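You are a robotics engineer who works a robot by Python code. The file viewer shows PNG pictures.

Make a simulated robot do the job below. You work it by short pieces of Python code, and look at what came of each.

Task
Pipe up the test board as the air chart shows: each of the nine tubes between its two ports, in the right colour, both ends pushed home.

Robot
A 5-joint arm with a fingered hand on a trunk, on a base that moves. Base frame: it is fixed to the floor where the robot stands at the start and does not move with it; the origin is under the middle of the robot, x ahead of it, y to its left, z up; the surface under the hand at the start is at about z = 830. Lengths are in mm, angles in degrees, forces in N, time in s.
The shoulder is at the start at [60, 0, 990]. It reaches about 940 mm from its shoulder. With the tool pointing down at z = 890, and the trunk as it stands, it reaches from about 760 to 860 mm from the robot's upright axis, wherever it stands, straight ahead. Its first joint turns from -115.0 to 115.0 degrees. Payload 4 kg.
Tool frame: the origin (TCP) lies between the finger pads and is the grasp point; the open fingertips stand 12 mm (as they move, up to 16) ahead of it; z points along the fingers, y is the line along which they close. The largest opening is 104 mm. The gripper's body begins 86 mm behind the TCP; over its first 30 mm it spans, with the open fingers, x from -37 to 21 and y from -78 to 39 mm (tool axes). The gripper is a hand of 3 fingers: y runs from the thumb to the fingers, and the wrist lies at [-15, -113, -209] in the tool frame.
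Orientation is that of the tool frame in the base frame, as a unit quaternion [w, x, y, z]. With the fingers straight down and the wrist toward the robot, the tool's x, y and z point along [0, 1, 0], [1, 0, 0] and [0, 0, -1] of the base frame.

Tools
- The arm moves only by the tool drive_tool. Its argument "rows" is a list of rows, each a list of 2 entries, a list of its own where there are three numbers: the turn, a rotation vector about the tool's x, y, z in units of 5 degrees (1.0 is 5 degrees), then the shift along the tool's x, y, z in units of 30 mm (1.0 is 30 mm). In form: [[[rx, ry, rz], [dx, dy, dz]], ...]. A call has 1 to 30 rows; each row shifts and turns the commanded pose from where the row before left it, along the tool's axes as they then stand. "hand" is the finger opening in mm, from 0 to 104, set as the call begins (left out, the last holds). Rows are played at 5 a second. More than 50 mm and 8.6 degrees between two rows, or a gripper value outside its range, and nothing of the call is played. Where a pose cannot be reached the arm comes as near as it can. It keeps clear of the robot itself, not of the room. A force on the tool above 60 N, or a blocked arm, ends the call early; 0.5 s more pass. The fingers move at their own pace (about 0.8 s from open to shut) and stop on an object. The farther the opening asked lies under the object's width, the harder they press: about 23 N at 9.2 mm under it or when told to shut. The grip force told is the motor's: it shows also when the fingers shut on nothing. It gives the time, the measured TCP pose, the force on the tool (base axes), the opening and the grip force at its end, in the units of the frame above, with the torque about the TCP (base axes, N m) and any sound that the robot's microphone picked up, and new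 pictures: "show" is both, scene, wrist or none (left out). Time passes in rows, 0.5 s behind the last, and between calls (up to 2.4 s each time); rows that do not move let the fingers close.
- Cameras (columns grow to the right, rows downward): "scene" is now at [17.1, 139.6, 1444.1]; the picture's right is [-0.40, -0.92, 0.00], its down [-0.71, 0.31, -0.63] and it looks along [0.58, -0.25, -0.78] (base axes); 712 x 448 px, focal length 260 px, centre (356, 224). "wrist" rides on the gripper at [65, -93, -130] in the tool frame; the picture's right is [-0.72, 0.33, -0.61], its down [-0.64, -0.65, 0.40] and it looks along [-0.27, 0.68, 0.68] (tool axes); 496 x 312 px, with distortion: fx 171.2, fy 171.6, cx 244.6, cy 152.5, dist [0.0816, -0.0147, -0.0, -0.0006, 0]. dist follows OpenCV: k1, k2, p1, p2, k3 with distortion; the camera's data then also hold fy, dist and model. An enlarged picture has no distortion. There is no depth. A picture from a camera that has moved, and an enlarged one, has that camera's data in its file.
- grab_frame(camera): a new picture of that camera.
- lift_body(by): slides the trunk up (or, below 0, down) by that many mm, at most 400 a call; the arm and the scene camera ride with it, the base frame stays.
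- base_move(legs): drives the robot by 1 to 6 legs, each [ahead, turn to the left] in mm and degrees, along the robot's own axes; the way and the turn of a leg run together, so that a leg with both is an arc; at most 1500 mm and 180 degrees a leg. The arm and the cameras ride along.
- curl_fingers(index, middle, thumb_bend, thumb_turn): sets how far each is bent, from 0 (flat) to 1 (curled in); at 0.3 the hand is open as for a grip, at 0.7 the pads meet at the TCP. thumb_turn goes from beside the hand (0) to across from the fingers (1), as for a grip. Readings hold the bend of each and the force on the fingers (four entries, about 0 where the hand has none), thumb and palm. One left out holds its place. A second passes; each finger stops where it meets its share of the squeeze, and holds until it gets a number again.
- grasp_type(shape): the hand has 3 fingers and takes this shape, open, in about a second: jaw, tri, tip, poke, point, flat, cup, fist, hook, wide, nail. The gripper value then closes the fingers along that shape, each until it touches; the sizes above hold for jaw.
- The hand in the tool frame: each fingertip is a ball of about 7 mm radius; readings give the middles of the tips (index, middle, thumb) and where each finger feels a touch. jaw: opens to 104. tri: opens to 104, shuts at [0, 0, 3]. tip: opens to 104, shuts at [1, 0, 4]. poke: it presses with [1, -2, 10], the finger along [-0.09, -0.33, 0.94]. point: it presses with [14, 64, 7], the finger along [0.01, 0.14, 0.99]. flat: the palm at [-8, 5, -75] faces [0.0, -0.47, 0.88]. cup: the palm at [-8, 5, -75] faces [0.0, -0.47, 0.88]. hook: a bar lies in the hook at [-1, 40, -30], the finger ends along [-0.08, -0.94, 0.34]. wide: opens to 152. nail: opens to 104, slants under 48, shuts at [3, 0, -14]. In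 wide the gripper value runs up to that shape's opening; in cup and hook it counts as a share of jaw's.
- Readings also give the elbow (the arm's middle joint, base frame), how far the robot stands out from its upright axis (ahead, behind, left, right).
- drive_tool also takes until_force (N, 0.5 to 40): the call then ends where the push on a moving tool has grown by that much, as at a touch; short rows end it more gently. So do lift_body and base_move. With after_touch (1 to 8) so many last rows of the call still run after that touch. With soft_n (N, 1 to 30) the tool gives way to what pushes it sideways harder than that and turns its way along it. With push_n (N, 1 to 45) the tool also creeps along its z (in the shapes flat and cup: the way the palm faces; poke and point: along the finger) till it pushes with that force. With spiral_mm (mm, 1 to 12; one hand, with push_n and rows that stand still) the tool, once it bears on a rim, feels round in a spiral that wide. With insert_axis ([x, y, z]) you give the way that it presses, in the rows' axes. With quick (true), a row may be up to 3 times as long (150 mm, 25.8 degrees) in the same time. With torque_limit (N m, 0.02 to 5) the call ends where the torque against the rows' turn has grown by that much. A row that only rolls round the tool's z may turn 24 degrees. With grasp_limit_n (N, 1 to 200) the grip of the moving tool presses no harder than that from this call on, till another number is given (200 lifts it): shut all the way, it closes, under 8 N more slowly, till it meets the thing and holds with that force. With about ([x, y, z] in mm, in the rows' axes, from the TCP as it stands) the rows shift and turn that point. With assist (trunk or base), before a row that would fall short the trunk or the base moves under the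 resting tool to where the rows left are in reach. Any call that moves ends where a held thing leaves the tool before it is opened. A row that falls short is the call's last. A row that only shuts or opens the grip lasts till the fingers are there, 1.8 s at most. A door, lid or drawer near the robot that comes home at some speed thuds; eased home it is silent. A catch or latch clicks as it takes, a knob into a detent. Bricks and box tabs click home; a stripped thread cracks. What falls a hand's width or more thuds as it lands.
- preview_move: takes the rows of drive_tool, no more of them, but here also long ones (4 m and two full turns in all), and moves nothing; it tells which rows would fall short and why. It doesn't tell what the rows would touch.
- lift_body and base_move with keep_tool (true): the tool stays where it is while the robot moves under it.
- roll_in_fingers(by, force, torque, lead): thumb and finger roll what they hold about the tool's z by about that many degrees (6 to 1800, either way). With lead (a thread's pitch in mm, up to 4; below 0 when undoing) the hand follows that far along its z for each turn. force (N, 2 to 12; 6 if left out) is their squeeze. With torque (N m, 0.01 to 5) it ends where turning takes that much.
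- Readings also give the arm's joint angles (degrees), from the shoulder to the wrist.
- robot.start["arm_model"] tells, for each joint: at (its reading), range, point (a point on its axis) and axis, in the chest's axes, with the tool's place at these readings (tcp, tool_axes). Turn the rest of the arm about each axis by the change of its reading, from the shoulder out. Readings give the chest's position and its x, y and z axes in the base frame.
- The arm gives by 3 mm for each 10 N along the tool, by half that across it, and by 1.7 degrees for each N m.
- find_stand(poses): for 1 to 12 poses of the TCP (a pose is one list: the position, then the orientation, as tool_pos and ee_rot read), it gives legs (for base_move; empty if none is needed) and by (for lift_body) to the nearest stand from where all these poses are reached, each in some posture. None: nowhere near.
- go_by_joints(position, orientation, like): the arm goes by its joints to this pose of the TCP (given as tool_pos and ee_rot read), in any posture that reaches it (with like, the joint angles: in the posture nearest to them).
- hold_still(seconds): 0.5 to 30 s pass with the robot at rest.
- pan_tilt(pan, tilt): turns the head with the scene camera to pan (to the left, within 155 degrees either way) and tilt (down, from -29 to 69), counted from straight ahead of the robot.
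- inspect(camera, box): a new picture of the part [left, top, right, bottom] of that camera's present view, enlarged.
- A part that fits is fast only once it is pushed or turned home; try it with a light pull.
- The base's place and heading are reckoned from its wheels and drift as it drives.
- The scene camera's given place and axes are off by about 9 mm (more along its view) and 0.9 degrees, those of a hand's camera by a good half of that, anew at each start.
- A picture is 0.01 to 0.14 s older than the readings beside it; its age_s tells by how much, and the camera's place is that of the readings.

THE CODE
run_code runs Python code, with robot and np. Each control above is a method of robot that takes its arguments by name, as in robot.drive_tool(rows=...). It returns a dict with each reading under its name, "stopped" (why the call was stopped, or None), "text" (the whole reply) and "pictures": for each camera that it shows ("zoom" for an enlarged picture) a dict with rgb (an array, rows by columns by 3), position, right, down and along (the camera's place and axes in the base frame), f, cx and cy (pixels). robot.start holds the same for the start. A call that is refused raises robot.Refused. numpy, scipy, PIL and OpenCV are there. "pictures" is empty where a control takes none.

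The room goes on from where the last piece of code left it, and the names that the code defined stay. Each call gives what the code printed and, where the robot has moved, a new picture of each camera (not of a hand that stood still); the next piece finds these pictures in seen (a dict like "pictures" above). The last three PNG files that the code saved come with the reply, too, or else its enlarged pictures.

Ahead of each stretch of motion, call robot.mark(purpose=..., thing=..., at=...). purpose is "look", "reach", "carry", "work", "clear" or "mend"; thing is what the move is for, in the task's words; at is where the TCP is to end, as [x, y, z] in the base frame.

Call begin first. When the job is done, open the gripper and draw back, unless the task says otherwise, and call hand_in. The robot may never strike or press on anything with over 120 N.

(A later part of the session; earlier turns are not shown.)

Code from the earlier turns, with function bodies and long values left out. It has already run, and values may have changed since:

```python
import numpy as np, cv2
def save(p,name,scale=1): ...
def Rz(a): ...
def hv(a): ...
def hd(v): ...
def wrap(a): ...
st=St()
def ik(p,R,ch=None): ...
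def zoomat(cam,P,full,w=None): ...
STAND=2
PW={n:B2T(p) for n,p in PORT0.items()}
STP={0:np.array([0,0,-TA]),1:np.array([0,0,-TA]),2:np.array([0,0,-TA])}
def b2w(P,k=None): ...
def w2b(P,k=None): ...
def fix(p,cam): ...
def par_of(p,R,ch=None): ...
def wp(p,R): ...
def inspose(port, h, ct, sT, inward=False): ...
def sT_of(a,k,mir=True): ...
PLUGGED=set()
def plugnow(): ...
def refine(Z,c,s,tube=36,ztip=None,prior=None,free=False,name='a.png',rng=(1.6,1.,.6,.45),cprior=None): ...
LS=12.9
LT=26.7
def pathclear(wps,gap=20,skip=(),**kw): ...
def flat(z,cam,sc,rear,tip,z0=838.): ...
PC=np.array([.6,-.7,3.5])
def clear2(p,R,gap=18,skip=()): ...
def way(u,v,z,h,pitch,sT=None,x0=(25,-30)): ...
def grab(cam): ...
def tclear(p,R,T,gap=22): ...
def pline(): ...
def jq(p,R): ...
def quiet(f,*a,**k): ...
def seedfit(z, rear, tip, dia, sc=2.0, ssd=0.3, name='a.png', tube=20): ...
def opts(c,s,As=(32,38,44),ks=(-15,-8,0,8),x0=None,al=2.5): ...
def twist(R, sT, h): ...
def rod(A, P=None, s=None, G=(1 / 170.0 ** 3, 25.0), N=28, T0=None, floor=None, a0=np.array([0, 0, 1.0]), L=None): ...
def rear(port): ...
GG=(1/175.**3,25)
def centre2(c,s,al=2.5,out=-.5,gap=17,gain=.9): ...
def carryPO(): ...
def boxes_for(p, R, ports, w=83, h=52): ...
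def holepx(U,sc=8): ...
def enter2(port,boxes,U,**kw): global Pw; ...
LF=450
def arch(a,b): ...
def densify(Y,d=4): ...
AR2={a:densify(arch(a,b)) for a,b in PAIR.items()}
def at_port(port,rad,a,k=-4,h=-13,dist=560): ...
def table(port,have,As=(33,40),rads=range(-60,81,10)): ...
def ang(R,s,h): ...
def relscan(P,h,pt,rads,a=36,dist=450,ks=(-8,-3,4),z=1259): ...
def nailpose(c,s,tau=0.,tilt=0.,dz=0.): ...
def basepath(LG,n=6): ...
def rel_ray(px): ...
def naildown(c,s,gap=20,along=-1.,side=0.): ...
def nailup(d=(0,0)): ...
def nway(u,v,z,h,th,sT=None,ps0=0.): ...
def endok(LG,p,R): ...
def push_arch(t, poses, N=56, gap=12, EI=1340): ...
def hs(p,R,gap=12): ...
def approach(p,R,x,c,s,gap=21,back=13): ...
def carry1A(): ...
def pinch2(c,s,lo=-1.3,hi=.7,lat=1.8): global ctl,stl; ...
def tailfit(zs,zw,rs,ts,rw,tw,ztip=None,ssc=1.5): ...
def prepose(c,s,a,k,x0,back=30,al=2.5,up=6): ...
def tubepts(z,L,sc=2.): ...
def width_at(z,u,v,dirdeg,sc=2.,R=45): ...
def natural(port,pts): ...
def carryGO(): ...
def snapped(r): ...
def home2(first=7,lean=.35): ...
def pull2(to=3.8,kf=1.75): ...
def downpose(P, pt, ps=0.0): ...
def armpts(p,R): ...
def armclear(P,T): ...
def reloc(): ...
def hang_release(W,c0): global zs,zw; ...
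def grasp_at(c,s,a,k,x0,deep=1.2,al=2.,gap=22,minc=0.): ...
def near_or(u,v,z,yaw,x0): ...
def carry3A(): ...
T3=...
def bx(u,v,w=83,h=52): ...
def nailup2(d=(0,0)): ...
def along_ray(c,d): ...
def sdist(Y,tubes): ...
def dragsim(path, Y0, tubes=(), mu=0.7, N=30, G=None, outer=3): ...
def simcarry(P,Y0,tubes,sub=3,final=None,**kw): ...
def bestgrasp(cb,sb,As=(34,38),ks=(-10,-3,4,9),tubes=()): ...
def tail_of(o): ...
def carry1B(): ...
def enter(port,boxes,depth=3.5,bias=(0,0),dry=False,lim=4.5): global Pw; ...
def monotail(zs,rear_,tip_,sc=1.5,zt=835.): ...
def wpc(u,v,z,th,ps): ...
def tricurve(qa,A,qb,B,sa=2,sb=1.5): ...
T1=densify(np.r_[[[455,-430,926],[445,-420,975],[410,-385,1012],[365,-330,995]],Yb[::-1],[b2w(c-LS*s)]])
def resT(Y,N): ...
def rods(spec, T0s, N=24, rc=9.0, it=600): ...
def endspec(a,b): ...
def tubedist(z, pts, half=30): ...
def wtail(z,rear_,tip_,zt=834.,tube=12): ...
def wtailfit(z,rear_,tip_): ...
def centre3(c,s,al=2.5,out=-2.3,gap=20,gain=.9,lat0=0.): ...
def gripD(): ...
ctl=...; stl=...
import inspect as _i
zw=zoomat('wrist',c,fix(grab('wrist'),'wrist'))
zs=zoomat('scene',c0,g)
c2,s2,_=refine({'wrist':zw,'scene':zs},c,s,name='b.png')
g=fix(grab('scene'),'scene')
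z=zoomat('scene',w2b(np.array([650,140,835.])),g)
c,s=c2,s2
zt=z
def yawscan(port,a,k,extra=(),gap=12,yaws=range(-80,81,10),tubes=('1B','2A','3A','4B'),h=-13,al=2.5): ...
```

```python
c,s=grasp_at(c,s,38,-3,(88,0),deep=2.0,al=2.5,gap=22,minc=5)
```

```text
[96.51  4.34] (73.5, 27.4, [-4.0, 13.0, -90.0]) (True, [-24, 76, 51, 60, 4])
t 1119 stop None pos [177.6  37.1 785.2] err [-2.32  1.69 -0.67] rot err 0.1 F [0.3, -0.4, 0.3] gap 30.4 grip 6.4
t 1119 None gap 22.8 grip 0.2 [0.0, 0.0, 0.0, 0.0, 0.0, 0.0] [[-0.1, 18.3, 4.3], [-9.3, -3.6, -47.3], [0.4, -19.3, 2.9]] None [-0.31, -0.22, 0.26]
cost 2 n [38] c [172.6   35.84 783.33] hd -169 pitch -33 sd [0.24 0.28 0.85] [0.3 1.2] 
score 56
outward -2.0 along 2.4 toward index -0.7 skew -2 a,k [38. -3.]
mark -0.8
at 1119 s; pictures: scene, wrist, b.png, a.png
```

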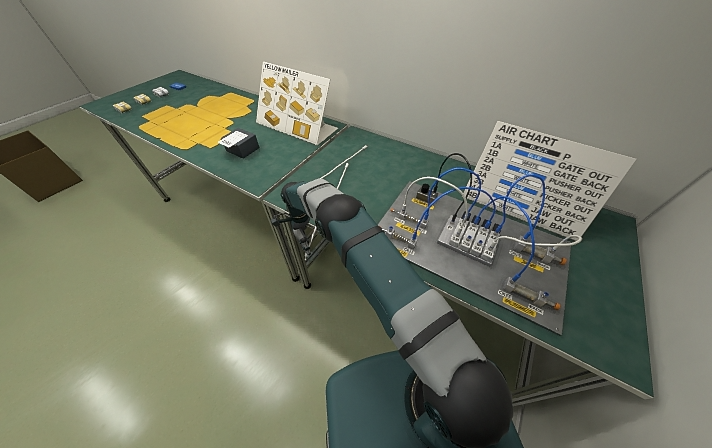

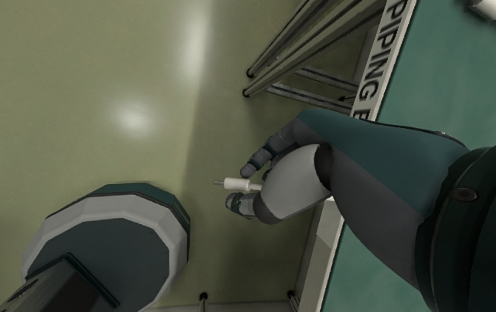

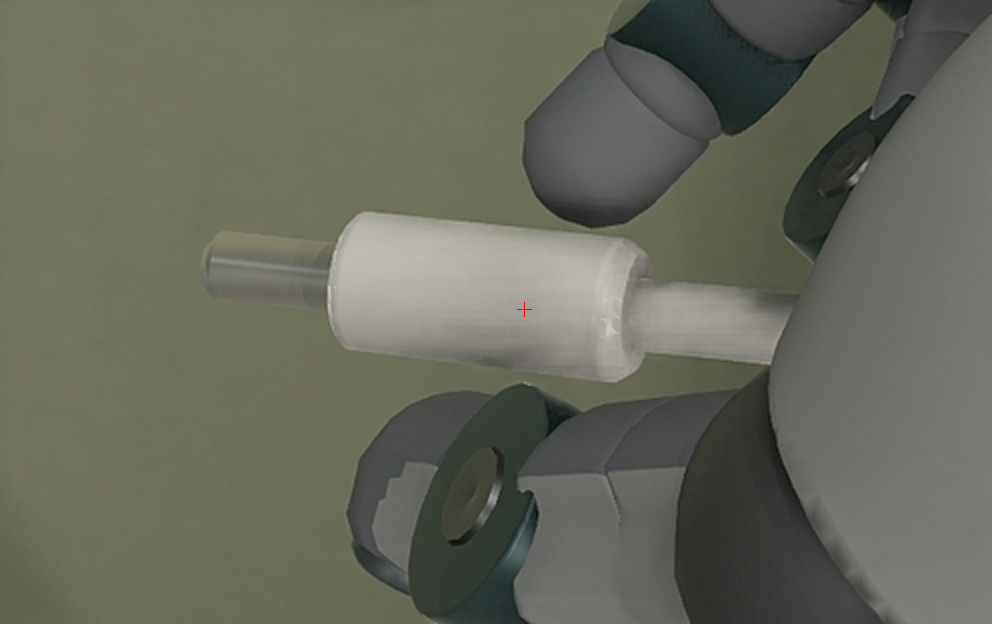

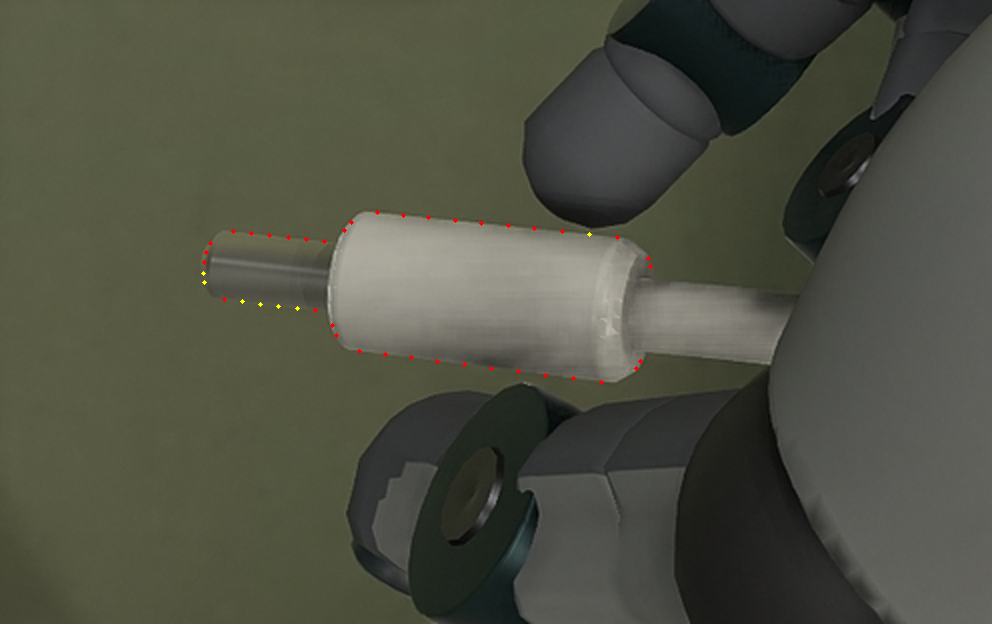

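```python
print(pinch2(c,s,lo=-2.9,hi=-1.5));gripD();print(st.r['grip_force'] if 'grip_force' in st.r else [k for k in st.r])
```

```text
t 1121 None gap 6.4 grip 12.1 [11.0, 0.0, 0.1, 0.1, 10.9, 0.1] [[1.9, 9.4, 3.7], [-9.6, -2.4, -57.4], [1.1, -12.1, 3.2]] [[1.3, 4.0, 4.2], None, [1.2, -8.0, 3.2]] [-0.02, -0.11, -0.06]
t 1121.4 F 11.0 10.9 tips [1.9 9.4 3.7] [  1.1 -12.1   3.2] dist 21.5 axis pt [ 1.01 -1.97  3.95] bias [-0.47  0.06  0.5 ]
cost 3 n [30] c [172.11  34.76 782.31] hd -168 pitch -33 sd [0.19 0.24 0.78] [0.3 1.4] 
outward -0.3 along 3.1 toward index -0.3 skew -1 a,k [37. -4.]
True
marker -0.14 yc -1.35 D 0.5
12.1
at 1121 s; pictures: scene, wrist, b.png
```

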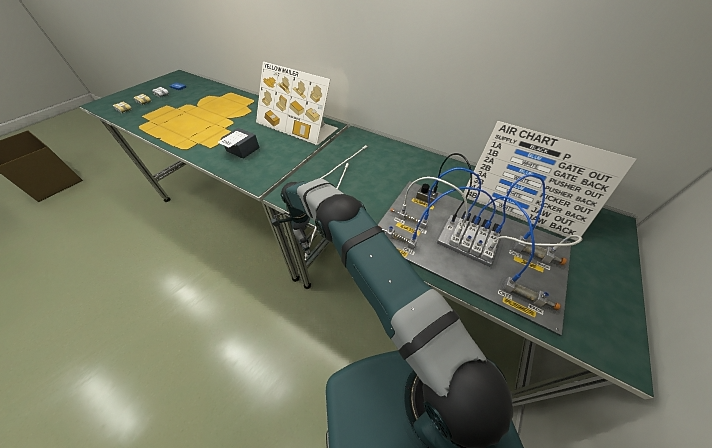

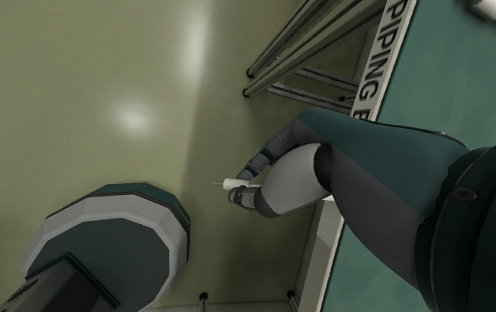

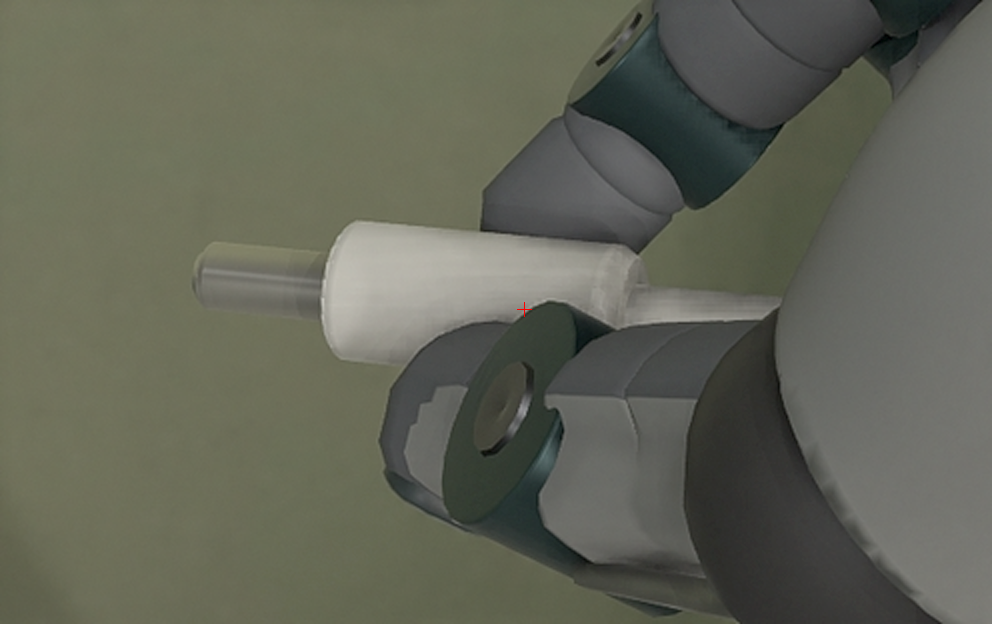

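```python
cb=b2w(plugnow()[0]);sb=Rz(STP[STAND][2])@plugnow()[1]
Y0=densify(np.array([cb-LS*sb,[225,24,815],[266,35,834],[330,51,840],[450,80,835],[610,122,838],[650,134,838]]))
TB=[AR2[k] for k in ('1A','1B','2A','3A','4A','P')]
def endw(port,h=14): return wp(*inspose(port,h,ctl,stl))
CAND={
'a':[way(160,0,850,-166,-33,x0=(88,0)),way(160,-70,920,-152,-38,x0=(85,-15)),way(205,-220,980,-128,-50,x0=(70,-40)),way(300,-400,992,-105,-62,x0=(55,-55)),way(400,-490,975,-85,-78,x0=(42,-52)),endw('3B')],
'b':[way(150,-5,850,-166,-33,x0=(88,0)),way(130,-90,930,-152,-38,x0=(85,-15)),way(160,-260,1010,-128,-50,x0=(70,-40)),way(270,-440,1030,-110,-62,x0=(55,-55)),way(390,-505,995,-85,-78,x0=(42,-52)),endw('3B')]}
import time
for k,W in CAND.items():
    print(k,[w[3:].round() for w in W]);P=pathclear(W,12,vmm=30,vdeg=5);t0=time.time();o=simcarry(P,Y0,TB,sub=2,final='3B');print(time.time()-t0);globals()['o_'+k]=o
```

```text
a [array([96.,  6.]), array([ 88., -14.]), array([ 77., -50.]), array([ 58., -76.]), array([ 38., -64.]), array([ 37., -49.])]
n 31 all ok False qmin [-25.   3.   0.  54.   0. -33. -76.] qmax [ 36.  73.   0. 147.   0.  60.   6.]
[34.9, 52.1, 71.0, 86.2, 98.4, 109.6, 120.5, 128.3, 135.0, 139.8, 142.5, 143.9, 143.8, 142.6, 141.5, 129.9, 117.3, 109.8, 105.7, 105.9, 106.0, 107.1, 105.9, 93.8, 81.8, 70.9, 59.2, 45.7, 30.0, 20.4, 17.0]
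[180.  12. 805.] tail [623. 125. 835.] hd 14 pitch 0 M [-1.8  6.6  0.2]
[165.  -3. 861.] tail [603. 120. 835.] hd 16 pitch -0 M [-2.4  8.9  0.2]
[164. -35. 899.] tail [587. 114. 836.] hd 19 pitch -6 M [-3.5  9.6 -0.1]
[165. -67. 923.] tail [570. 107. 838.] hd 21 pitch -11 M [-4.7  9.8 -0.5]
[ 171. -111.  949.] tail [548.  98. 841.] hd 26 pitch -18 M [-6.2  9.7 -0.7]
[ 188. -162.  972.] tail [524.  86. 843.] hd 33 pitch -24 M [-8.   9.3 -0.8]
[ 208. -217.  985.] tail [498.  69. 845.] hd 41 pitch -29 M [-9.5  8.6 -0.7]
[ 230. -272.  991.] tail [472.  46. 846.] hd 49 pitch -33 M [-11.    7.5  -0.6]
[ 256. -325.  995.] tail [447.  18. 847.] hd 58 pitch -35 M [-12.2   6.   -0.6]
[ 286. -377.  998.] tail [426. -15. 848.] hd 67 pitch -37 M [-13.1   4.6  -0.4]
[ 317. -418.  998.] tail [414. -49. 848.] hd 75 pitch -39 M [-13.7   3.5  -0.1]
[ 343. -447.  994.] tail [409. -77. 849.] hd 80 pitch -41 M [-14.1   2.5  -0. ]
[ 370. -473.  989.] tail [ 404. -103.  849.] hd 83 pitch -42 M [-14.5   1.1  -0.2]
[ 406. -492.  980.] tail [ 376. -128.  850.] hd 89 pitch -45 M [-15.7  -2.5   0.2]
[ 439. -501.  964.] tail [ 322. -161.  850.] hd 106 pitch -45 M [-13.5  -5.3   0.3]
[ 455. -502.  954.] tail [ 314. -172.  850.] hd 110 pitch -44 M [-13.4  -6.4   0. ]
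[ 455. -502.  926.] tail [ 303. -169.  849.] hd 112 pitch -41 M [-11.8  -5.9   0. ]
7.670779705047607
b [array([96.,  6.]), array([ 88., -12.]), array([ 77., -48.]), array([ 58., -76.]), array([ 38., -64.]), array([ 37., -49.])]
n 32 all ok False qmin [-26. -11.   0.  55.   0. -33. -76.] qmax [ 36.  73.   0. 151.   0.  59.   6.]
[36.1, 54.5, 76.6, 97.4, 115.0, 130.0, 143.9, 156.5, 165.7, 174.3, 181.1, 186.4, 190.2, 191.8, 191.1, 189.0, 186.5, 179.2, 173.1, 169.4, 167.2, 163.7, 160.7, 150.4, 136.1, 121.8, 101.5, 77.6, 57.1, 35.5, 21.8, 17.0]
[179.  11. 804.] tail [622. 125. 835.] hd 14 pitch 0 M [-1.8  6.5  0.3]
[155.  -6. 855.] tail [593. 118. 835.] hd 16 pitch -0 M [-2.3  8.8  0.2]
[141. -40. 898.] tail [565. 107. 836.] hd 19 pitch -5 M [-3.3  9.6  0. ]
[135. -78. 927.] tail [539.  97. 838.] hd 22 pitch -12 M [-4.6  9.8 -0.3]
[ 138. -126.  959.] tail [511.  84. 841.] hd 27 pitch -19 M [-6.1  9.9 -0.5]
[ 145. -177.  987.] tail [479.  66. 844.] hd 33 pitch -27 M [-7.8  9.6 -0.6]
[ 157. -231. 1008.] tail [445.  44. 846.] hd 41 pitch -33 M [-9.4  9.  -0.5]
[ 172. -286. 1020.] tail [414.  15. 848.] hd 49 pitch -38 M [-10.9   8.1  -0.3]
[ 197. -339. 1028.] tail [390. -16. 849.] hd 58 pitch -42 M [-12.1   7.   -0.1]
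[ 228. -388. 1033.] tail [375. -51. 850.] hd 67 pitch -45 M [-13.1   5.7   0.1]
[ 266. -433. 1036.] tail [369. -87. 850.] hd 75 pitch -47 M [-13.8   4.5   0.3]
[ 299. -462. 1033.] tail [ 371. -115.  851.] hd 81 pitch -49 M [-14.4   3.5   0.4]
[ 331. -484. 1024.] tail [ 375. -135.  851.] hd 84 pitch -49 M [-14.8   2.1   0.2]
[ 368. -502. 1011.] tail [ 375. -149.  851.] hd 88 pitch -49 M [-15.    0.2  -0.1]
[ 417. -504.  986.] tail [ 360. -154.  854.] hd 95 pitch -49 M [-14.8  -3.4   0.3]
[ 449. -503.  959.] tail [ 315. -174.  850.] hd 109 pitch -46 M [-13.   -5.9   0.1]
[ 455. -502.  926.] tail [ 303. -170.  849.] hd 112 pitch -41 M [-11.7  -5.8   0. ]
[ 455. -502.  926.] tail [ 303. -170.  849.] hd 112 pitch -41 M [-11.7  -5.8   0. ]
7.6420464515686035
at 1121 s; pictures: none, as the robot has not moved
```

```python
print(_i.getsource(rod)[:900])
def tailat(port,u,v,z=851):
    Y,T,M=rod(rear(port),np.array([u,v,z],float),G=GG);return Y,T[-1]
for ang in (45,60,75,90,100):
    for D in (220,270,320):
        u,v=PW['KB'][:2]+D*hv(ang)[:2];Y,sb_=tailat('KB',u,v,855)
        print('KB',ang,D,round(u),round(v),'hd %.0f pitch %.0f'%(hd(sb_),np.degrees(np.arcsin(sb_[2]))),bestgrasp([u,v,831.5+3*np.sqrt(1-sb_[2]**2)-LT*sb_[2]],sb_,As=(34,40),ks=(-8,-3,4))[:2])
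```

```text
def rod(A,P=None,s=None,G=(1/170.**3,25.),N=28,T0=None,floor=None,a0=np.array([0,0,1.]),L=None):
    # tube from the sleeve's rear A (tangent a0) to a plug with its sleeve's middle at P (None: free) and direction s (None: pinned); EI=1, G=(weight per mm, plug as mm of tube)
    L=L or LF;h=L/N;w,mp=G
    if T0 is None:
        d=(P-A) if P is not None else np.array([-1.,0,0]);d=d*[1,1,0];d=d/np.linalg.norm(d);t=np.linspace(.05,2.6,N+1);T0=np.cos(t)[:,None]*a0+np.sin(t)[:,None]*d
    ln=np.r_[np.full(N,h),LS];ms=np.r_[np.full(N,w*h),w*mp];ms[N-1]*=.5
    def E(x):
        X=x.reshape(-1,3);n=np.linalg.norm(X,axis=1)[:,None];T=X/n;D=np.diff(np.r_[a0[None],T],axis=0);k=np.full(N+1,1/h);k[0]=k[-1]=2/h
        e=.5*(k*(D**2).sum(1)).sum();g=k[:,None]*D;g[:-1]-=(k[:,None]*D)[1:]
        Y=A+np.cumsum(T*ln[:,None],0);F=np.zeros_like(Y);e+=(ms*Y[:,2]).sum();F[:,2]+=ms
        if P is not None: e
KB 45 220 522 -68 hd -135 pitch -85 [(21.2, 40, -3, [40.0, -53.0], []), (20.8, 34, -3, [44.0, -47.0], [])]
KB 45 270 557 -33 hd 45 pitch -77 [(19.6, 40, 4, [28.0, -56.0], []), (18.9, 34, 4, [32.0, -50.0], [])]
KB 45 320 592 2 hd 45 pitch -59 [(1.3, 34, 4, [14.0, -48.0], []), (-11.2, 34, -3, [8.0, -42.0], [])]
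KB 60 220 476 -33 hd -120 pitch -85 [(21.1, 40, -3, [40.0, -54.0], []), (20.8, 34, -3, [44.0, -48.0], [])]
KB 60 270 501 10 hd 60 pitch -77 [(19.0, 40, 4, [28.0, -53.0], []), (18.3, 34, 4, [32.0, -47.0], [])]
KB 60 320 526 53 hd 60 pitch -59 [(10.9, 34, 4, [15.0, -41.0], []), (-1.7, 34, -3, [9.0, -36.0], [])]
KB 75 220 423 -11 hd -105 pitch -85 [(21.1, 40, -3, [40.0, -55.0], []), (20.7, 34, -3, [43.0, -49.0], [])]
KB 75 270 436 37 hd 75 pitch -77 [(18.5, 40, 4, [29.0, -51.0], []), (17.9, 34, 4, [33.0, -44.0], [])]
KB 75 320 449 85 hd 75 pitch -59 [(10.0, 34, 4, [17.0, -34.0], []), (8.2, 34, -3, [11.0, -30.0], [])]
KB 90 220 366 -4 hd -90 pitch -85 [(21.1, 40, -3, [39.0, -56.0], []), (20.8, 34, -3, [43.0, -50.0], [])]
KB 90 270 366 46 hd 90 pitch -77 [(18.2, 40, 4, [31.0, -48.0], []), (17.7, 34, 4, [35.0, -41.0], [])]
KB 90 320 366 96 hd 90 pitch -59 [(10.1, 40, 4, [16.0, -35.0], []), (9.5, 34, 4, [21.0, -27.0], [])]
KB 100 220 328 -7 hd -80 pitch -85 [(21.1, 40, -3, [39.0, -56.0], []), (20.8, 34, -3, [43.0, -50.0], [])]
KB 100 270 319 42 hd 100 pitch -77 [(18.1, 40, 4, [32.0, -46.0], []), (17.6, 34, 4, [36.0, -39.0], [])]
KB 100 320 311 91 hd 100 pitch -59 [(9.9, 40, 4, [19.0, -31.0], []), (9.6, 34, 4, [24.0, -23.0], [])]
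at 1121 s; pictures: none, as the robot has not moved
```

```python
def settle(port,Yi,tubes,n=4,mu=.7):
    o=dragsim([(rear(port),np.array([0,0,1.]))]*n,Yi,tubes,mu=mu);Y=o[-1][0];s_=Y[-1]-Y[-2];s_/=np.linalg.norm(s_);return Y,Y[-2]+s_*LS,s_
for (u,v) in ((285,-290),(285,-250),(285,-210),(320,-260),(320,-215),(322,-170),(340,-350),(290,-340)):
    zt_=(841 if u>302 and v<-165 else 832)+25
    Y,sb_=tailat('3B',u,v,zt_)
    print((u,v),'D %.0f'%np.hypot(u-455,v+502),'hd %.0f pitch %.0f'%(hd(sb_),np.degrees(np.arcsin(sb_[2]))),'3A gap %.0f'%np.linalg.norm(Y[:,None]-AR2['3A'][None],axis=2).min(),bestgrasp([u,v,zt_],sb_,As=(32,38),ks=(-8,-3,4),tubes=[AR2['3A']])[:2])
for ang in (125,135,145,160):
    P_=np.r_[PW['3B'][:2]+(455-235)/abs(np.cos(np.radians(ang)))*hv(ang)[:2],780];Y,T,M=rod(rear('3B'),P_,G=GG)
    Y,cb_,sb_=settle('3B',np.r_[Y,[Y[-1]+T[-1]*LT*.8]],TB)
    print('hang',ang,cb_.round(),'hd %.0f pitch %.0f'%(hd(sb_),np.degrees(np.arcsin(sb_[2]))),bestgrasp(cb_,sb_,As=(32,38),ks=(-8,-3,4),tubes=[AR2['3A']])[:2])
```

```text
(285, -290) D 272 hd 129 pitch -77 3A gap 52 [(14.7, 38, -8, [34.0, -31.0], [74]), (14.5, 32, -8, [38.0, -25.0], [68])]
(285, -250) D 304 hd 124 pitch -65 3A gap 37 [(14.2, 38, -3, [39.0, -19.0], [89]), (13.5, 32, -8, [39.0, -10.0], [81])]
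(285, -210) D 338 hd 120 pitch -52 3A gap 23 [(13.5, 38, -3, [41.0, -1.0], [101]), (13.4, 32, -8, [40.0, 8.0], [92])]
(320, -260) D 277 hd 119 pitch -75 3A gap 24 [(14.3, 38, 4, [42.0, -35.0], [61]), (13.9, 38, -3, [37.0, -31.0], [63])]
(320, -215) D 317 hd 115 pitch -60 3A gap 9 [(12.6, 38, -3, [36.0, -13.0], [85]), (12.4, 38, 4, [43.0, -15.0], [83])]
(322, -170) D 358 hd 112 pitch -44 3A gap 7 [(12.6, 32, -8, [36.0, 18.0], [82]), (12.3, 38, -3, [37.0, 9.0], [85])]
(340, -350) D 191 hd -53 pitch -74 3A gap 45 [(9.1, 32, 4, [128.0, 153.0], [-27]), (8.4, 38, -3, [138.0, 149.0], [0])]
(290, -340) D 231 hd -44 pitch -88 3A gap 66 [(12.5, 32, 4, [134.0, 133.0], [-40]), (9.9, 38, 4, [137.0, 126.0], [-37])]
hang 125 [ 244. -239.  789.] hd 129 pitch -52 [(-10.7, 38, -8, [42.0, 0.0], [114]), (-12.8, 38, -3, [48.0, -0.0], [112])]
hang 135 [ 224. -271.  775.] hd 135 pitch -55 [(8.3, 38, -8, [45.0, -4.0], [124]), (5.6, 38, -3, [50.0, -5.0], [122])]
hang 145 [ 187. -315.  775.] hd 145 pitch -55 [(37.6, 38, -3, [57.0, -7.0], [142]), (31.6, 38, 4, [64.0, -9.0], [138])]
hang 160 [ 148. -390.  775.] hd 160 pitch -55 [(-52.3, 38, 4, [160.0, 93.0], [-14]), (-53.2, 32, 4, [155.0, 96.0], [-20])]
at 1121 s; pictures: none, as the robot has not moved
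```

```python
CAND={
'c':[way(160,0,850,-166,-33,x0=(88,0)),way(165,-60,925,-152,-38,x0=(85,-15)),way(225,-190,1010,-125,-48,x0=(70,-40)),way(320,-370,1065,-100,-60,x0=(55,-55)),way(400,-490,1065,-80,-72,x0=(42,-52)),way(445,-505,1000,-70,-85,x0=(42,-52)),endw('3B')],
'd':[way(160,0,850,-166,-33,x0=(88,0)),way(165,-60,925,-152,-38,x0=(85,-15)),way(230,-190,1020,-125,-48,x0=(70,-40)),way(325,-370,1095,-100,-60,x0=(55,-55)),way(405,-490,1100,-80,-72,x0=(42,-52)),way(445,-505,1020,-70,-85,x0=(42,-52)),endw('3B')]}
for k,W in CAND.items():
    print(k,[w[3:].round() for w in W]);P=pathclear(W,12,vmm=30,vdeg=5);print([min(tclear(a,b,AR2[t],12)[0] for t in ('1B','3A','2A')) for a,b in P]);o=simcarry(P,Y0,TB,sub=2,final='3B');globals()['o_'+k]=o
```

```text
c [array([96.,  6.]), array([ 88., -14.]), array([ 79., -52.]), array([ 59., -79.]), array([ 38., -72.]), array([ 35., -55.]), array([ 37., -49.])]
n 34 all ok True qmin [-25.  -4.   0.  54.   0. -33. -79.] qmax [ 36.  73.   0. 143.   0.  59.   6.]
[35.0, 52.1, 70.1, 84.3, 96.3, 107.6, 118.4, 127.7, 135.8, 142.4, 148.6, 155.0, 162.2, 170.1, 166.0, 158.1, 150.3, 145.0, 143.5, 145.3, 147.0, 151.4, 155.0, 147.6, 142.8, 140.1, 138.1, 133.0, 117.0, 96.1, 71.7, 43.1, 23.5, 17.0]
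[328, 334, 334, 327, 322, 317, 306, 291, 274, 253, 230, 207, 184, 162, 142, 124, 108, 95, 83, 71, 62, 58, 56, 54, 52, 51, 48, 40, 34, 31, 27, 22, 14, 10]
[180.  11. 805.] tail [623. 125. 835.] hd 14 pitch 0 M [-1.8  6.6  0.2]
[165.  -2. 859.] tail [603. 120. 835.] hd 16 pitch -0 M [-2.4  8.9  0.2]
[167. -29. 900.] tail [591. 116. 836.] hd 18 pitch -6 M [-3.4  9.7 -0.1]
[169. -55. 926.] tail [577. 111. 838.] hd 20 pitch -12 M [-4.6  9.9 -0.6]
[178. -90. 956.] tail [559. 105. 841.] hd 23 pitch -19 M [-6.1  9.9 -0.9]
[ 198. -131.  985.] tail [542.  98. 844.] hd 28 pitch -26 M [-7.8  9.4 -1.2]
[ 223. -177. 1010.] tail [518.  88. 846.] hd 36 pitch -33 M [-9.6  8.7 -1.1]
[ 247. -226. 1032.] tail [483.  70. 848.] hd 46 pitch -40 M [-11.4   7.6  -0.9]
[ 271. -276. 1052.] tail [442.  41. 850.] hd 57 pitch -47 M [-13.    5.9  -0.7]
[ 298. -326. 1066.] tail [403.   0. 852.] hd 69 pitch -53 M [-14.2   4.   -0.4]
[ 326. -376. 1071.] tail [382. -48. 853.] hd 80 pitch -56 M [-14.9   2.6   0. ]
[ 347. -416. 1071.] tail [380. -93. 853.] hd 85 pitch -58 M [-15.4   1.6   0.1]
[ 368. -452. 1071.] tail [ 373. -136.  854.] hd 89 pitch -61 M [-15.7   0.2  -0.1]
[ 393. -485. 1071.] tail [ 353. -172.  859.] hd 97 pitch -61 M [-15.7  -2.1  -0.1]
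[ 422. -500. 1054.] tail [ 352. -186.  862.] hd 103 pitch -59 M [-15.3  -3.4   0.1]
[ 442. -506. 1014.] tail [ 351. -183.  861.] hd 105 pitch -54 M [-14.2  -4.   -0.1]
[ 454. -503.  964.] tail [ 308. -180.  859.] hd 114 pitch -46 M [-12.6  -5.7  -0. ]
[ 455. -502.  926.] tail [ 299. -172.  848.] hd 115 pitch -41 M [-11.6  -5.7   0. ]
[ 455. -502.  926.] tail [ 299. -172.  848.] hd 115 pitch -41 M [-11.6  -5.7   0. ]
d [array([96.,  6.]), array([ 88., -14.]), array([ 79., -52.]), array([ 59., -79.]), array([ 38., -72.]), array([ 35., -55.]), array([ 37., -49.])]
n 35 all ok True qmin [-25.  -7.   0.  54.   0. -33. -79.] qmax [ 36.  73.   0. 139.   0.  59.   6.]
[35.0, 52.1, 70.1, 84.3, 96.2, 107.5, 118.4, 128.3, 136.9, 144.1, 151.3, 159.3, 168.5, 175.5, 174.1, 169.6, 164.9, 163.3, 165.1, 169.3, 173.5, 178.1, 181.5, 175.4, 171.8, 170.3, 169.4, 167.4, 151.6, 129.1, 101.6, 71.9, 43.0, 23.5, 17.0]
[328, 334, 334, 327, 322, 317, 306, 291, 273, 252, 229, 206, 184, 164, 146, 129, 115, 104, 94, 82, 72, 66, 62, 60, 59, 57, 55, 49, 37, 26, 21, 23, 22, 14, 10]
[180.  11. 805.] tail [623. 125. 835.] hd 14 pitch 0 M [-1.8  6.6  0.2]
[165.  -2. 860.] tail [603. 120. 835.] hd 16 pitch -0 M [-2.4  8.9  0.2]
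[167. -29. 900.] tail [591. 116. 836.] hd 18 pitch -6 M [-3.4  9.6 -0.1]
[169. -56. 926.] tail [577. 111. 838.] hd 20 pitch -12 M [-4.6  9.9 -0.6]
[178. -90. 958.] tail [559. 105. 841.] hd 23 pitch -19 M [-6.1  9.9 -0.9]
[ 201. -131.  989.] tail [542.  98. 844.] hd 28 pitch -27 M [-7.9  9.5 -1.2]
[ 227. -175. 1018.] tail [518.  88. 847.] hd 36 pitch -35 M [-9.7  8.8 -1.1]
[ 250. -222. 1045.] tail [481.  69. 849.] hd 46 pitch -43 M [-11.5   7.7  -0.8]
[ 274. -269. 1070.] tail [434.  37. 852.] hd 58 pitch -52 M [-13.3   6.   -0.6]
[ 299. -318. 1090.] tail [389. -11. 853.] hd 72 pitch -59 M [-14.7   4.   -0.2]
[ 327. -369. 1101.] tail [373. -68. 856.] hd 82 pitch -64 M [-15.5   2.5   0.1]
[ 350. -410. 1104.] tail [ 382. -105.  869.] hd 84 pitch -63 M [-15.7   1.8   0.1]
[ 371. -447. 1105.] tail [ 378. -137.  881.] hd 89 pitch -62 M [-15.8   0.4  -0. ]
[ 394. -481. 1106.] tail [ 360. -169.  892.] hd 96 pitch -62 M [-15.7  -1.8  -0.1]
[ 421. -498. 1090.] tail [ 355. -187.  893.] hd 102 pitch -60 M [-15.4  -3.2   0. ]
[ 440. -505. 1044.] tail [ 353. -192.  872.] hd 105 pitch -57 M [-15.   -4.1  -0. ]
[ 452. -505.  986.] tail [ 323. -187.  861.] hd 111 pitch -51 M [-13.2  -5.5  -0.1]
[ 455. -502.  954.] tail [ 311. -177.  851.] hd 112 pitch -45 M [-12.8  -6.1   0. ]
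[ 455. -502.  926.] tail [ 303. -170.  849.] hd 112 pitch -41 M [-11.6  -5.8   0. ]
at 1121 s; pictures: none, as the robot has not moved
```

```python
old=set(PLUGGED);PLUGGED.difference_update({'1B','GB'})
W=carry1B();P=pathclear(W,12,vmm=30,vdeg=5);o1=simcarry(P,Y0,[AR2[k] for k in ('1A','2A','3A','4A','P')],sub=2,final='1B')
PLUGGED.update(old)
print(o1[-1][0][::3].round());print(o_c[-1][0][::3].round());print(AR2['3A'][::len(AR2['3A'])//12].round())
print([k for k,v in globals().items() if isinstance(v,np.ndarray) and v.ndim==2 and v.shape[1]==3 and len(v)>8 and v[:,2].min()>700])
```

```text
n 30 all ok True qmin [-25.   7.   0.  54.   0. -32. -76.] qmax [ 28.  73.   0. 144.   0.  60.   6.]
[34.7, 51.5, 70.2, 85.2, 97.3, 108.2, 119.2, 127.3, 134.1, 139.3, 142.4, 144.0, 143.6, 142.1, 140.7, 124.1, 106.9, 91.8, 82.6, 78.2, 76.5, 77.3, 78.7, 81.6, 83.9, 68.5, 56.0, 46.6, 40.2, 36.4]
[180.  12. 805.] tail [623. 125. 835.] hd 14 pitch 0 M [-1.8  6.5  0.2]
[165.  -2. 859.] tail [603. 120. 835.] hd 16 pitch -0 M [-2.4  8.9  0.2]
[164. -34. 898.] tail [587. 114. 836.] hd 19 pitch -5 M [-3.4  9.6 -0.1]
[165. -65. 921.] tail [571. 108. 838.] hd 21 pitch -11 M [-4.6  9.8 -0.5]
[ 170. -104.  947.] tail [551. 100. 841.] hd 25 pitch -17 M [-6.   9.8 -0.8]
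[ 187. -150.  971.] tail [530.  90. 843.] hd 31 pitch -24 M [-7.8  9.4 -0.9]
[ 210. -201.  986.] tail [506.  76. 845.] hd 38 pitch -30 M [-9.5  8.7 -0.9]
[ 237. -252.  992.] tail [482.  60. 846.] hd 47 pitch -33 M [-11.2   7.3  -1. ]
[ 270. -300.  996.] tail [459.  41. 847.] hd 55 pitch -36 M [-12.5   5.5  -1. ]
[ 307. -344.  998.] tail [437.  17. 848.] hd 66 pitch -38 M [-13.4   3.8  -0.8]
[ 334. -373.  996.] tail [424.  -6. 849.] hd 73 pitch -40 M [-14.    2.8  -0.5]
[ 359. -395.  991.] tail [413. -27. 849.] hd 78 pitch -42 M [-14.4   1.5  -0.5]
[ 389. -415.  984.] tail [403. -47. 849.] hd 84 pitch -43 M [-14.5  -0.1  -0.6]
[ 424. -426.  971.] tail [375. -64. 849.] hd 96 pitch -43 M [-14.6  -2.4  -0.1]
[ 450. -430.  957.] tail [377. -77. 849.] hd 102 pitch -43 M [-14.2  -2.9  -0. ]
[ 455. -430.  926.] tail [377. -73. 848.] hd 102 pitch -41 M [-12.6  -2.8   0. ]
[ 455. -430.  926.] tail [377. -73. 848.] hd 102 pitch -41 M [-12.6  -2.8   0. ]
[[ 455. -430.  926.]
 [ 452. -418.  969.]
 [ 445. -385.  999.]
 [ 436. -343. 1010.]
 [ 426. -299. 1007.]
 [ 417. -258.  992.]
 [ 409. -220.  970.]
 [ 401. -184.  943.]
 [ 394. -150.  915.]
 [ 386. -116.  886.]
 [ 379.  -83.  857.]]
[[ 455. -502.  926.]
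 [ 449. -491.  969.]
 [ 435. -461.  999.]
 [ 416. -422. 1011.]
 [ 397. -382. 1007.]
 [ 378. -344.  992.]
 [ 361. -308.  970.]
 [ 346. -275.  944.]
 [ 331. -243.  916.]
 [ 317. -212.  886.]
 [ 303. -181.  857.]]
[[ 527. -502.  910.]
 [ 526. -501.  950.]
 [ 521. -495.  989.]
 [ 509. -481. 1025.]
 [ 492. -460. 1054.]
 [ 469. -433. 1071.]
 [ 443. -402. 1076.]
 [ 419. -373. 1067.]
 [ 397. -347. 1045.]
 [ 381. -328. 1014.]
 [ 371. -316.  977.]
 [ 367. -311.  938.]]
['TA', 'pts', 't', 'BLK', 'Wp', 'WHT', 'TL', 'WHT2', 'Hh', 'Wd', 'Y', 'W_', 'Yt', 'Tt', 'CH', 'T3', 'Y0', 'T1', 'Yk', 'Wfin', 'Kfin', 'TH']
at 1121 s; pictures: none, as the robot has not moved
```

```python
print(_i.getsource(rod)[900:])
for wf in (1,1.5,2.2):
    row=[]
    for D in (220,260,300,340,370,400,420):
        A=rear('3B');P_=np.r_[A[:2]+[0,D],852.]
        Y,T,M=rod(A,P_,G=(GG[0]*wf,GG[1]),a0=np.array([-np.sin(np.radians(3)),0,np.cos(np.radians(3))]))
        row.append('D%d top %.0f side %.0f hd %.0f p %.0f'%(D,Y[:,2].max(),(A[0]-Y[:,0]).max(),hd(T[-1]),np.degrees(np.arcsin(T[-1,2]))))
    print(wf,*row,sep='\n   ')
```

```text
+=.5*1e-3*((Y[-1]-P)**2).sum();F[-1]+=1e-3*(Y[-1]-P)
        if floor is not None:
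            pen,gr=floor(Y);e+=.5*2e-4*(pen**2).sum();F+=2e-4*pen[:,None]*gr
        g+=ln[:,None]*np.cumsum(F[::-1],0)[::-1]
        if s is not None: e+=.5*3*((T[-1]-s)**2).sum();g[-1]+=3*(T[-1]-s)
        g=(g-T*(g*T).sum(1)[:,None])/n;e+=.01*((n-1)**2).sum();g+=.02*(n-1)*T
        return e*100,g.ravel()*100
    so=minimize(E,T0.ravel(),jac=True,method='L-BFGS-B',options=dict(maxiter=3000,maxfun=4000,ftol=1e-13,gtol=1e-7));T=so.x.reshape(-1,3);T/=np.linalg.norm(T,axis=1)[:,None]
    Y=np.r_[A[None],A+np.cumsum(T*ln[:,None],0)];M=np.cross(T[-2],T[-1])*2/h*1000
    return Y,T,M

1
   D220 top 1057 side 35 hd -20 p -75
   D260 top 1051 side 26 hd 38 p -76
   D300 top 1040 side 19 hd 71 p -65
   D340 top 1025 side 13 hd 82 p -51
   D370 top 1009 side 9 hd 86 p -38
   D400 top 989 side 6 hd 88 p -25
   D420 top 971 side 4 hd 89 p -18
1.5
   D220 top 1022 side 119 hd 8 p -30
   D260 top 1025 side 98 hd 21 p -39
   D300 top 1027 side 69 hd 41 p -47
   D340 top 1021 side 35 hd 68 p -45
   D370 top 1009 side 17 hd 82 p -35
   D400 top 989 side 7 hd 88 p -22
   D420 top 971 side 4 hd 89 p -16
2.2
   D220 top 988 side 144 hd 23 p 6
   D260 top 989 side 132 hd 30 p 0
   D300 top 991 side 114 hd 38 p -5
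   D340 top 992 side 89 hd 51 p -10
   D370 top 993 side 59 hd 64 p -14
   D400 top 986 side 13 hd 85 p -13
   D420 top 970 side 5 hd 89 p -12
at 1121 s; pictures: none, as the robot has not moved
```

```python
for wf in (.7,1,1.3,1.6,2.2):
    # tail end clamped flat on the bench, the near end hanging over the edge
    d_=np.array([-.97,-.24,0]);d_/=np.linalg.norm(d_);best=None
    for sh in np.arange(-12,30,3.):
        A=np.array([612,122,835.])+d_*sh;Yi=A+np.linspace(0,470,40)[:,None]*d_
        Y=dragsim([(A,d_)]*3,Yi,(),mu=0.01,G=(GG[0]*wf,GG[1]))[-1][0];s_=Y[-1]-Y[-2];s_/=np.linalg.norm(s_);cc=Y[-2]+s_*LS
        if best is None or abs(cc[0]-176.5)<abs(best[0][0]-176.5): best=(cc,s_)
    print(wf,best[0].round(),'pitch %.0f'%np.degrees(np.arcsin(best[1][2])))
p_,R_=inspose('3B',-13,ctl,stl)
for ang in range(110,171,10):
    P_=np.r_[PW['3B'][:2]+327*hv(ang)[:2],775];Y,T,M=rod(rear('3B'),P_,G=GG);print(ang,tclear(p_,R_,densify(Y)[8:],12))
```

```text
0.7 [175.  14. 827.] pitch -4
1 [175.  14. 824.] pitch -6
1.3 [175.  14. 821.] pitch -8
1.6 [175.  14. 817.] pitch -10
2.2 [177.  15. 811.] pitch -14
110 (-14, [-3.0, 26.0, -82.0])
120 (-19, [-4.0, 13.0, -90.0])
130 (-15, [-6.0, 1.0, -97.0])
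140 (-15, [-6.0, 1.0, -97.0])
150 (-14, [-2.0, -27.0, -99.0])
160 (-21, [-2.0, -28.0, -92.0])
170 (-14, [-2.0, -28.0, -92.0])
at 1121 s; pictures: none, as the robot has not moved
```

```python
def hangsim(G,u=176.5):
    d_=np.array([-.97,-.24,0]);d_/=np.linalg.norm(d_);out=[]
    for sh in (0,12,24):
        A=np.array([612,122,835.])+d_*sh;Yi=A+np.linspace(0,470,40)[:,None]*d_
        Y=dragsim([(A,d_)]*6,Yi,(),mu=0.01,G=G)[-1][0];s_=Y[-1]-Y[-2];s_/=np.linalg.norm(s_);cc=Y[-2]+s_*LS;out.append([*cc,np.degrees(np.arcsin(s_[2])),Y[:,2].max(),sh])
    out=np.array(out);return np.array([np.interp(-u,-out[:,0],out[:,i]) for i in range(6)]).round()
for wf,mp in ((1,25),(1,80),(1,150),(1,250),(2,50),(2,100),(3,25),(3,60),(5,25),(7,25)): print(wf,mp,hangsim((GG[0]*wf,mp)))
```

```text
1 25 [164.  11. 818.  -8. 835.   0.]
1 80 [166.  12. 804. -17. 837.   0.]
1 150 [172.  16. 785. -27. 840.   0.]
1 250 [176.  41. 755. -42. 845.   7.]
2 50 [170.  13. 791. -23. 837.   0.]
2 100 [176.  24. 768. -36. 839.   2.]
3 25 [171.  13. 788. -24. 836.   0.]
3 60 [176.  26. 764. -37. 838.   3.]
5 25 [176.  34. 753. -41. 837.   7.]
7 25 [189.  71. 708. -60. 837.  24.]
at 1121 s; pictures: none, as the robot has not moved
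```

```python
G2=(GG[0]*1.15,150)
old=set(PLUGGED);PLUGGED.difference_update({'1B','GB'})
W=carry1B();P=pathclear(W,12,vmm=30,vdeg=5);o1=simcarry(P,Y0,[AR2[k] for k in ('1A','2A','3A','4A','P')],sub=2,final='1B',G=G2,mu=.8)
PLUGGED.update(old)
print(o1[-1][0][::3].round())
for k in ('Yt','Tt','T3','T1','Yk','Wfin','Kfin','WHT2'): print(k,globals()[k][::max(1,len(globals()[k])//7)].round().tolist())
```

```text
n 30 all ok True qmin [-25.   7.   0.  54.   0. -32. -76.] qmax [ 28.  73.   0. 144.   0.  60.   6.]
[34.7, 51.5, 70.2, 85.2, 97.3, 108.2, 119.2, 127.3, 134.1, 139.3, 142.4, 144.0, 143.6, 142.1, 140.7, 124.1, 106.9, 91.8, 82.6, 78.2, 76.5, 77.3, 78.7, 81.6, 83.9, 68.5, 56.0, 46.6, 40.2, 36.4]
[180.  12. 805.] tail [623. 126. 834.] hd 15 pitch -1 M [-1.9  6.7  0.3]
[165.  -2. 859.] tail [604. 121. 834.] hd 16 pitch -1 M [-2.6  9.9  0.3]
[164. -34. 898.] tail [587. 115. 834.] hd 19 pitch -3 M [-3.9 10.9 -0.1]
[165. -65. 921.] tail [572. 108. 836.] hd 22 pitch -7 M [-5.2 11.2 -0.6]
[ 170. -104.  947.] tail [553.  99. 838.] hd 25 pitch -13 M [-6.9 11.3 -0.9]
[ 187. -150.  971.] tail [535.  87. 840.] hd 31 pitch -19 M [-8.8 11.  -1.2]
[ 210. -201.  986.] tail [515.  72. 842.] hd 38 pitch -24 M [-10.8  10.2  -1.3]
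[ 237. -252.  992.] tail [497.  54. 843.] hd 45 pitch -27 M [-12.7   8.8  -1.4]
[ 270. -300.  996.] tail [481.  35. 844.] hd 52 pitch -30 M [-14.2   7.   -1.6]
[ 307. -344.  998.] tail [468.  12. 845.] hd 61 pitch -32 M [-15.3   5.3  -1.4]
[ 334. -373.  996.] tail [459.  -8. 845.] hd 67 pitch -33 M [-15.9   4.2  -1.1]
[ 359. -395.  991.] tail [453. -26. 846.] hd 72 pitch -35 M [-16.5   3.   -1.1]
[ 389. -415.  984.] tail [449. -41. 846.] hd 76 pitch -35 M [-16.9   1.3  -1.1]
[ 424. -426.  971.] tail [449. -50. 846.] hd 84 pitch -35 M [-17.    0.6  -0.5]
[ 450. -430.  957.] tail [451. -56. 846.] hd 90 pitch -35 M [-16.9  -0.1  -0.1]
[ 455. -430.  926.] tail [451. -58. 845.] hd 91 pitch -35 M [-13.8  -0.1   0. ]
[ 455. -430.  926.] tail [451. -58. 845.] hd 91 pitch -35 M [-13.8  -0.1   0. ]
[[ 455. -430.  926.]
 [ 455. -416.  969.]
 [ 454. -382.  997.]
 [ 454. -338. 1006.]
 [ 454. -294.  999.]
 [ 453. -252.  982.]
 [ 453. -213.  960.]
 [ 452. -177.  934.]
 [ 452. -141.  906.]
 [ 452. -105.  879.]
 [ 451.  -68.  853.]]
Yt [[527.0, -430.0, 926.0], [537.0, -416.0, 987.0], [563.0, -375.0, 1027.0], [596.0, -321.0, 1032.0], [623.0, -269.0, 1006.0], [642.0, -226.0, 962.0], [654.0, -188.0, 911.0], [664.0, -149.0, 862.0]]
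Tt [[668.0, -103.0, 841.0], [631.0, -143.0, 863.0], [602.0, -187.0, 892.0], [578.0, -231.0, 924.0], [560.0, -278.0, 957.0], [544.0, -332.0, 976.0], [533.0, -385.0, 972.0], [527.0, -429.0, 931.0]]
T3 [[527.0, -502.0, 927.0], [517.0, -479.0, 982.0], [496.0, -426.0, 999.0], [478.0, -369.0, 975.0], [464.0, -317.0, 940.0], [462.0, -265.0, 904.0], [475.0, -208.0, 879.0], [488.0, -150.0, 854.0]]
T1 [[455.0, -430.0, 926.0], [438.0, -413.0, 983.0], [401.0, -374.0, 1008.0], [363.0, -326.0, 991.0], [340.0, -279.0, 954.0], [339.0, -230.0, 913.0], [360.0, -187.0, 873.0], [395.0, -139.0, 849.0]]
Yk [[527.0, -502.0, 926.0], [521.0, -495.0, 990.0], [499.0, -469.0, 1044.0], [463.0, -426.0, 1074.0], [423.0, -378.0, 1069.0], [390.0, -338.0, 1032.0], [371.0, -316.0, 976.0], [366.0, -310.0, 912.0]]
Wfin [[455.0, -430.0, 926.0], [449.0, -426.0, 990.0], [436.0, -402.0, 1047.0], [426.0, -350.0, 1080.0], [426.0, -288.0, 1073.0], [437.0, -243.0, 1030.0], [453.0, -225.0, 971.0], [468.0, -223.0, 909.0]]
Kfin [[527.0, -502.0, 926.0], [523.0, -493.0, 989.0], [506.0, -464.0, 1043.0], [475.0, -418.0, 1072.0], [435.0, -370.0, 1068.0], [398.0, -333.0, 1032.0], [374.0, -314.0, 976.0], [366.0, -309.0, 913.0]]
WHT2 [[455.0, -538.0, 927.0], [446.0, -555.0, 979.0], [435.0, -593.0, 1011.0], [432.0, -638.0, 1032.0], [444.0, -682.0, 1042.0], [481.0, -716.0, 1029.0], [518.0, -717.0, 992.0], [543.0, -714.0, 946.0]]
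at 1121 s; pictures: none, as the robot has not moved
```

```python
old=set(PLUGGED);PLUGGED.difference_update({'1B','GB'})
W=carry1B();P=quiet(pathclear,W,12,vmm=30,vdeg=5)
for wf,mp,mu in ((1.7,95,.4),(1.7,95,.8),(2.5,55,.4),(2.5,55,.8),(3.5,30,.6)):
    o1=quiet(simcarry,P+P[-1:]*4,Y0,[AR2[k] for k in ('1A','2A','3A','4A','P')],sub=2,final='1B',G=(GG[0]*wf,mp),mu=mu)
    Y=o1[-1][0];s_=Y[-1]-Y[-2];s_/=np.linalg.norm(s_);print(wf,mp,mu,(Y[-2]+s_*LS).round(),'hd %.0f p %.0f'%(hd(s_),np.degrees(np.arcsin(s_[2]))),'top %.0f umin %.0f'%(Y[:,2].max(),Y[:,0].min()))
PLUGGED.update(old)
print(T1[::max(1,len(T1)//14)].round().tolist(),np.linalg.norm(np.diff(T1,axis=0),axis=1).sum(),np.linalg.norm(np.diff(T3,axis=0),axis=1).sum())
```

```text
1.7 95 0.4 [450. -50. 841.] hd 91 p -26 top 999 umin 450
1.7 95 0.8 [460. -49. 841.] hd 89 p -25 top 998 umin 455
2.5 55 0.4 [453. -40. 833.] hd 90 p -5 top 984 umin 453
2.5 55 0.8 [462. -41. 833.] hd 89 p -5 top 984 umin 455
3.5 30 0.6 [445. -40. 834.] hd 91 p 0 top 978 umin 445
[[455.0, -430.0, 926.0], [449.0, -424.0, 957.0], [438.0, -413.0, 983.0], [420.0, -395.0, 1002.0], [401.0, -374.0, 1008.0], [381.0, -349.0, 1001.0], [363.0, -326.0, 991.0], [351.0, -302.0, 973.0], [340.0, -279.0, 954.0], [337.0, -255.0, 933.0], [339.0, -230.0, 913.0], [346.0, -208.0, 892.0], [360.0, -187.0, 873.0], [377.0, -162.0, 862.0], [395.0, -139.0, 849.0]] 455.3446057752683 455.582847149126
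at 1121 s; pictures: none, as the robot has not moved
```

```python
G3=(GG[0]*1.5,110);print(hangsim(G3))
def fat(T,d=np.array([1,.3,0])): return np.concatenate([T+d*k for k in (0,5,10,15)])
TB=[AR2['1A'][::2],AR2['1B'][::2],fat(AR2['3A'][::2]),AR2['2A'][::2]]
def trial(W,port='3B',G=None,mu=.6,Yi=None,tb=None,v=True):
    P=quiet(pathclear,W,12,vmm=30,vdeg=5);J=np.array([ik(*x)[0] for x in P]);ok=all(ik(*x)[2] for x in P)
    o=quiet(simcarry,P+P[-1:]*2,Y0 if Yi is None else Yi,TB if tb is None else tb,sub=2,final=port,G=G or G3,mu=mu,N=36)
    def tl(Y): s_=Y[-1]-Y[-2];s_/=np.linalg.norm(s_);return Y[-2]+s_*LS,s_
    if v: print('  ',[tuple(tl(Y)[0].round().astype(int).tolist()) for Y,M in o[len(o)//3::3]])
    cb_,sb_=tl(o[-1][0]);print(ok,'J4 %.0f'%J[:,3].max(),cb_.round(),'hd %.0f p %.0f'%(hd(sb_),np.degrees(np.arcsin(sb_[2]))),'top %.0f'%o[-1][0][:,2].max(),bestgrasp(cb_,sb_,As=(32,38),ks=(-8,-3,4))[:1]);return o
CAND['e']=[way(150,-5,850,-166,-33,x0=(88,0)),way(140,-80,935,-152,-38,x0=(85,-15)),way(175,-240,1040,-125,-50,x0=(70,-40)),way(265,-420,1075,-100,-62,x0=(55,-55)),way(375,-515,1055,-75,-74,x0=(42,-52)),way(445,-508,995,-65,-85,x0=(42,-52)),endw('3B')]
CAND['f']=[way(140,-5,850,-166,-33,x0=(88,0)),way(110,-80,945,-152,-38,x0=(85,-15)),way(130,-240,1070,-125,-52,x0=(70,-40)),way(225,-420,1110,-100,-64,x0=(55,-55)),way(360,-520,1075,-70,-74,x0=(42,-52)),way(445,-508,995,-65,-85,x0=(42,-52)),endw('3B')]
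for k in 'cdef': print(k);globals()['o_'+k]=trial(CAND[k])
```

```text
[174.  17. 780. -30. 839.   0.]
c
   [(529, 84, 841), (490, 48, 845), (449, -4, 847), (424, -62, 848), (410, -117, 849), (403, -164, 850), (402, -172, 851), (402, -168, 848), (401, -160, 847)]
True J4 143 [ 401. -160.  847.] hd 99 p -46 top 1020 [(-4.9, 32, 4, [42.0, 13.0], [])]
d
   [(529, 84, 842), (487, 46, 846), (440, -13, 849), (411, -81, 851), (399, -143, 852), (395, -178, 853), (396, -177, 850), (396, -171, 848), (396, -166, 848)]
True J4 139 [ 395. -162.  847.] hd 100 p -47 top 1021 [(-5.3, 32, 4, [44.0, 13.0], [])]
e
   [(463, 51, 843), (415, 5, 846), (376, -50, 848), (355, -105, 849), (347, -147, 850), (345, -180, 849), (347, -177, 848), (345, -175, 847), (342, -171, 847)]
False J4 152 [ 342. -171.  847.] hd 93 p -43 top 1017 [(-8.7, 32, 4, [32.0, 10.0], [])]
f
   [(400, 26, 846), (342, -27, 849), (301, -87, 851), (287, -143, 852), (286, -184, 852), (288, -211, 851), (291, -211, 849), (291, -208, 848), (288, -203, 848)]
False J4 154 [ 286. -200.  847.] hd 119 p -46 top 1020 [(2.2, 38, -8, [37.0, 7.0], [])]
at 1121 s; pictures: none, as the robot has not moved
```

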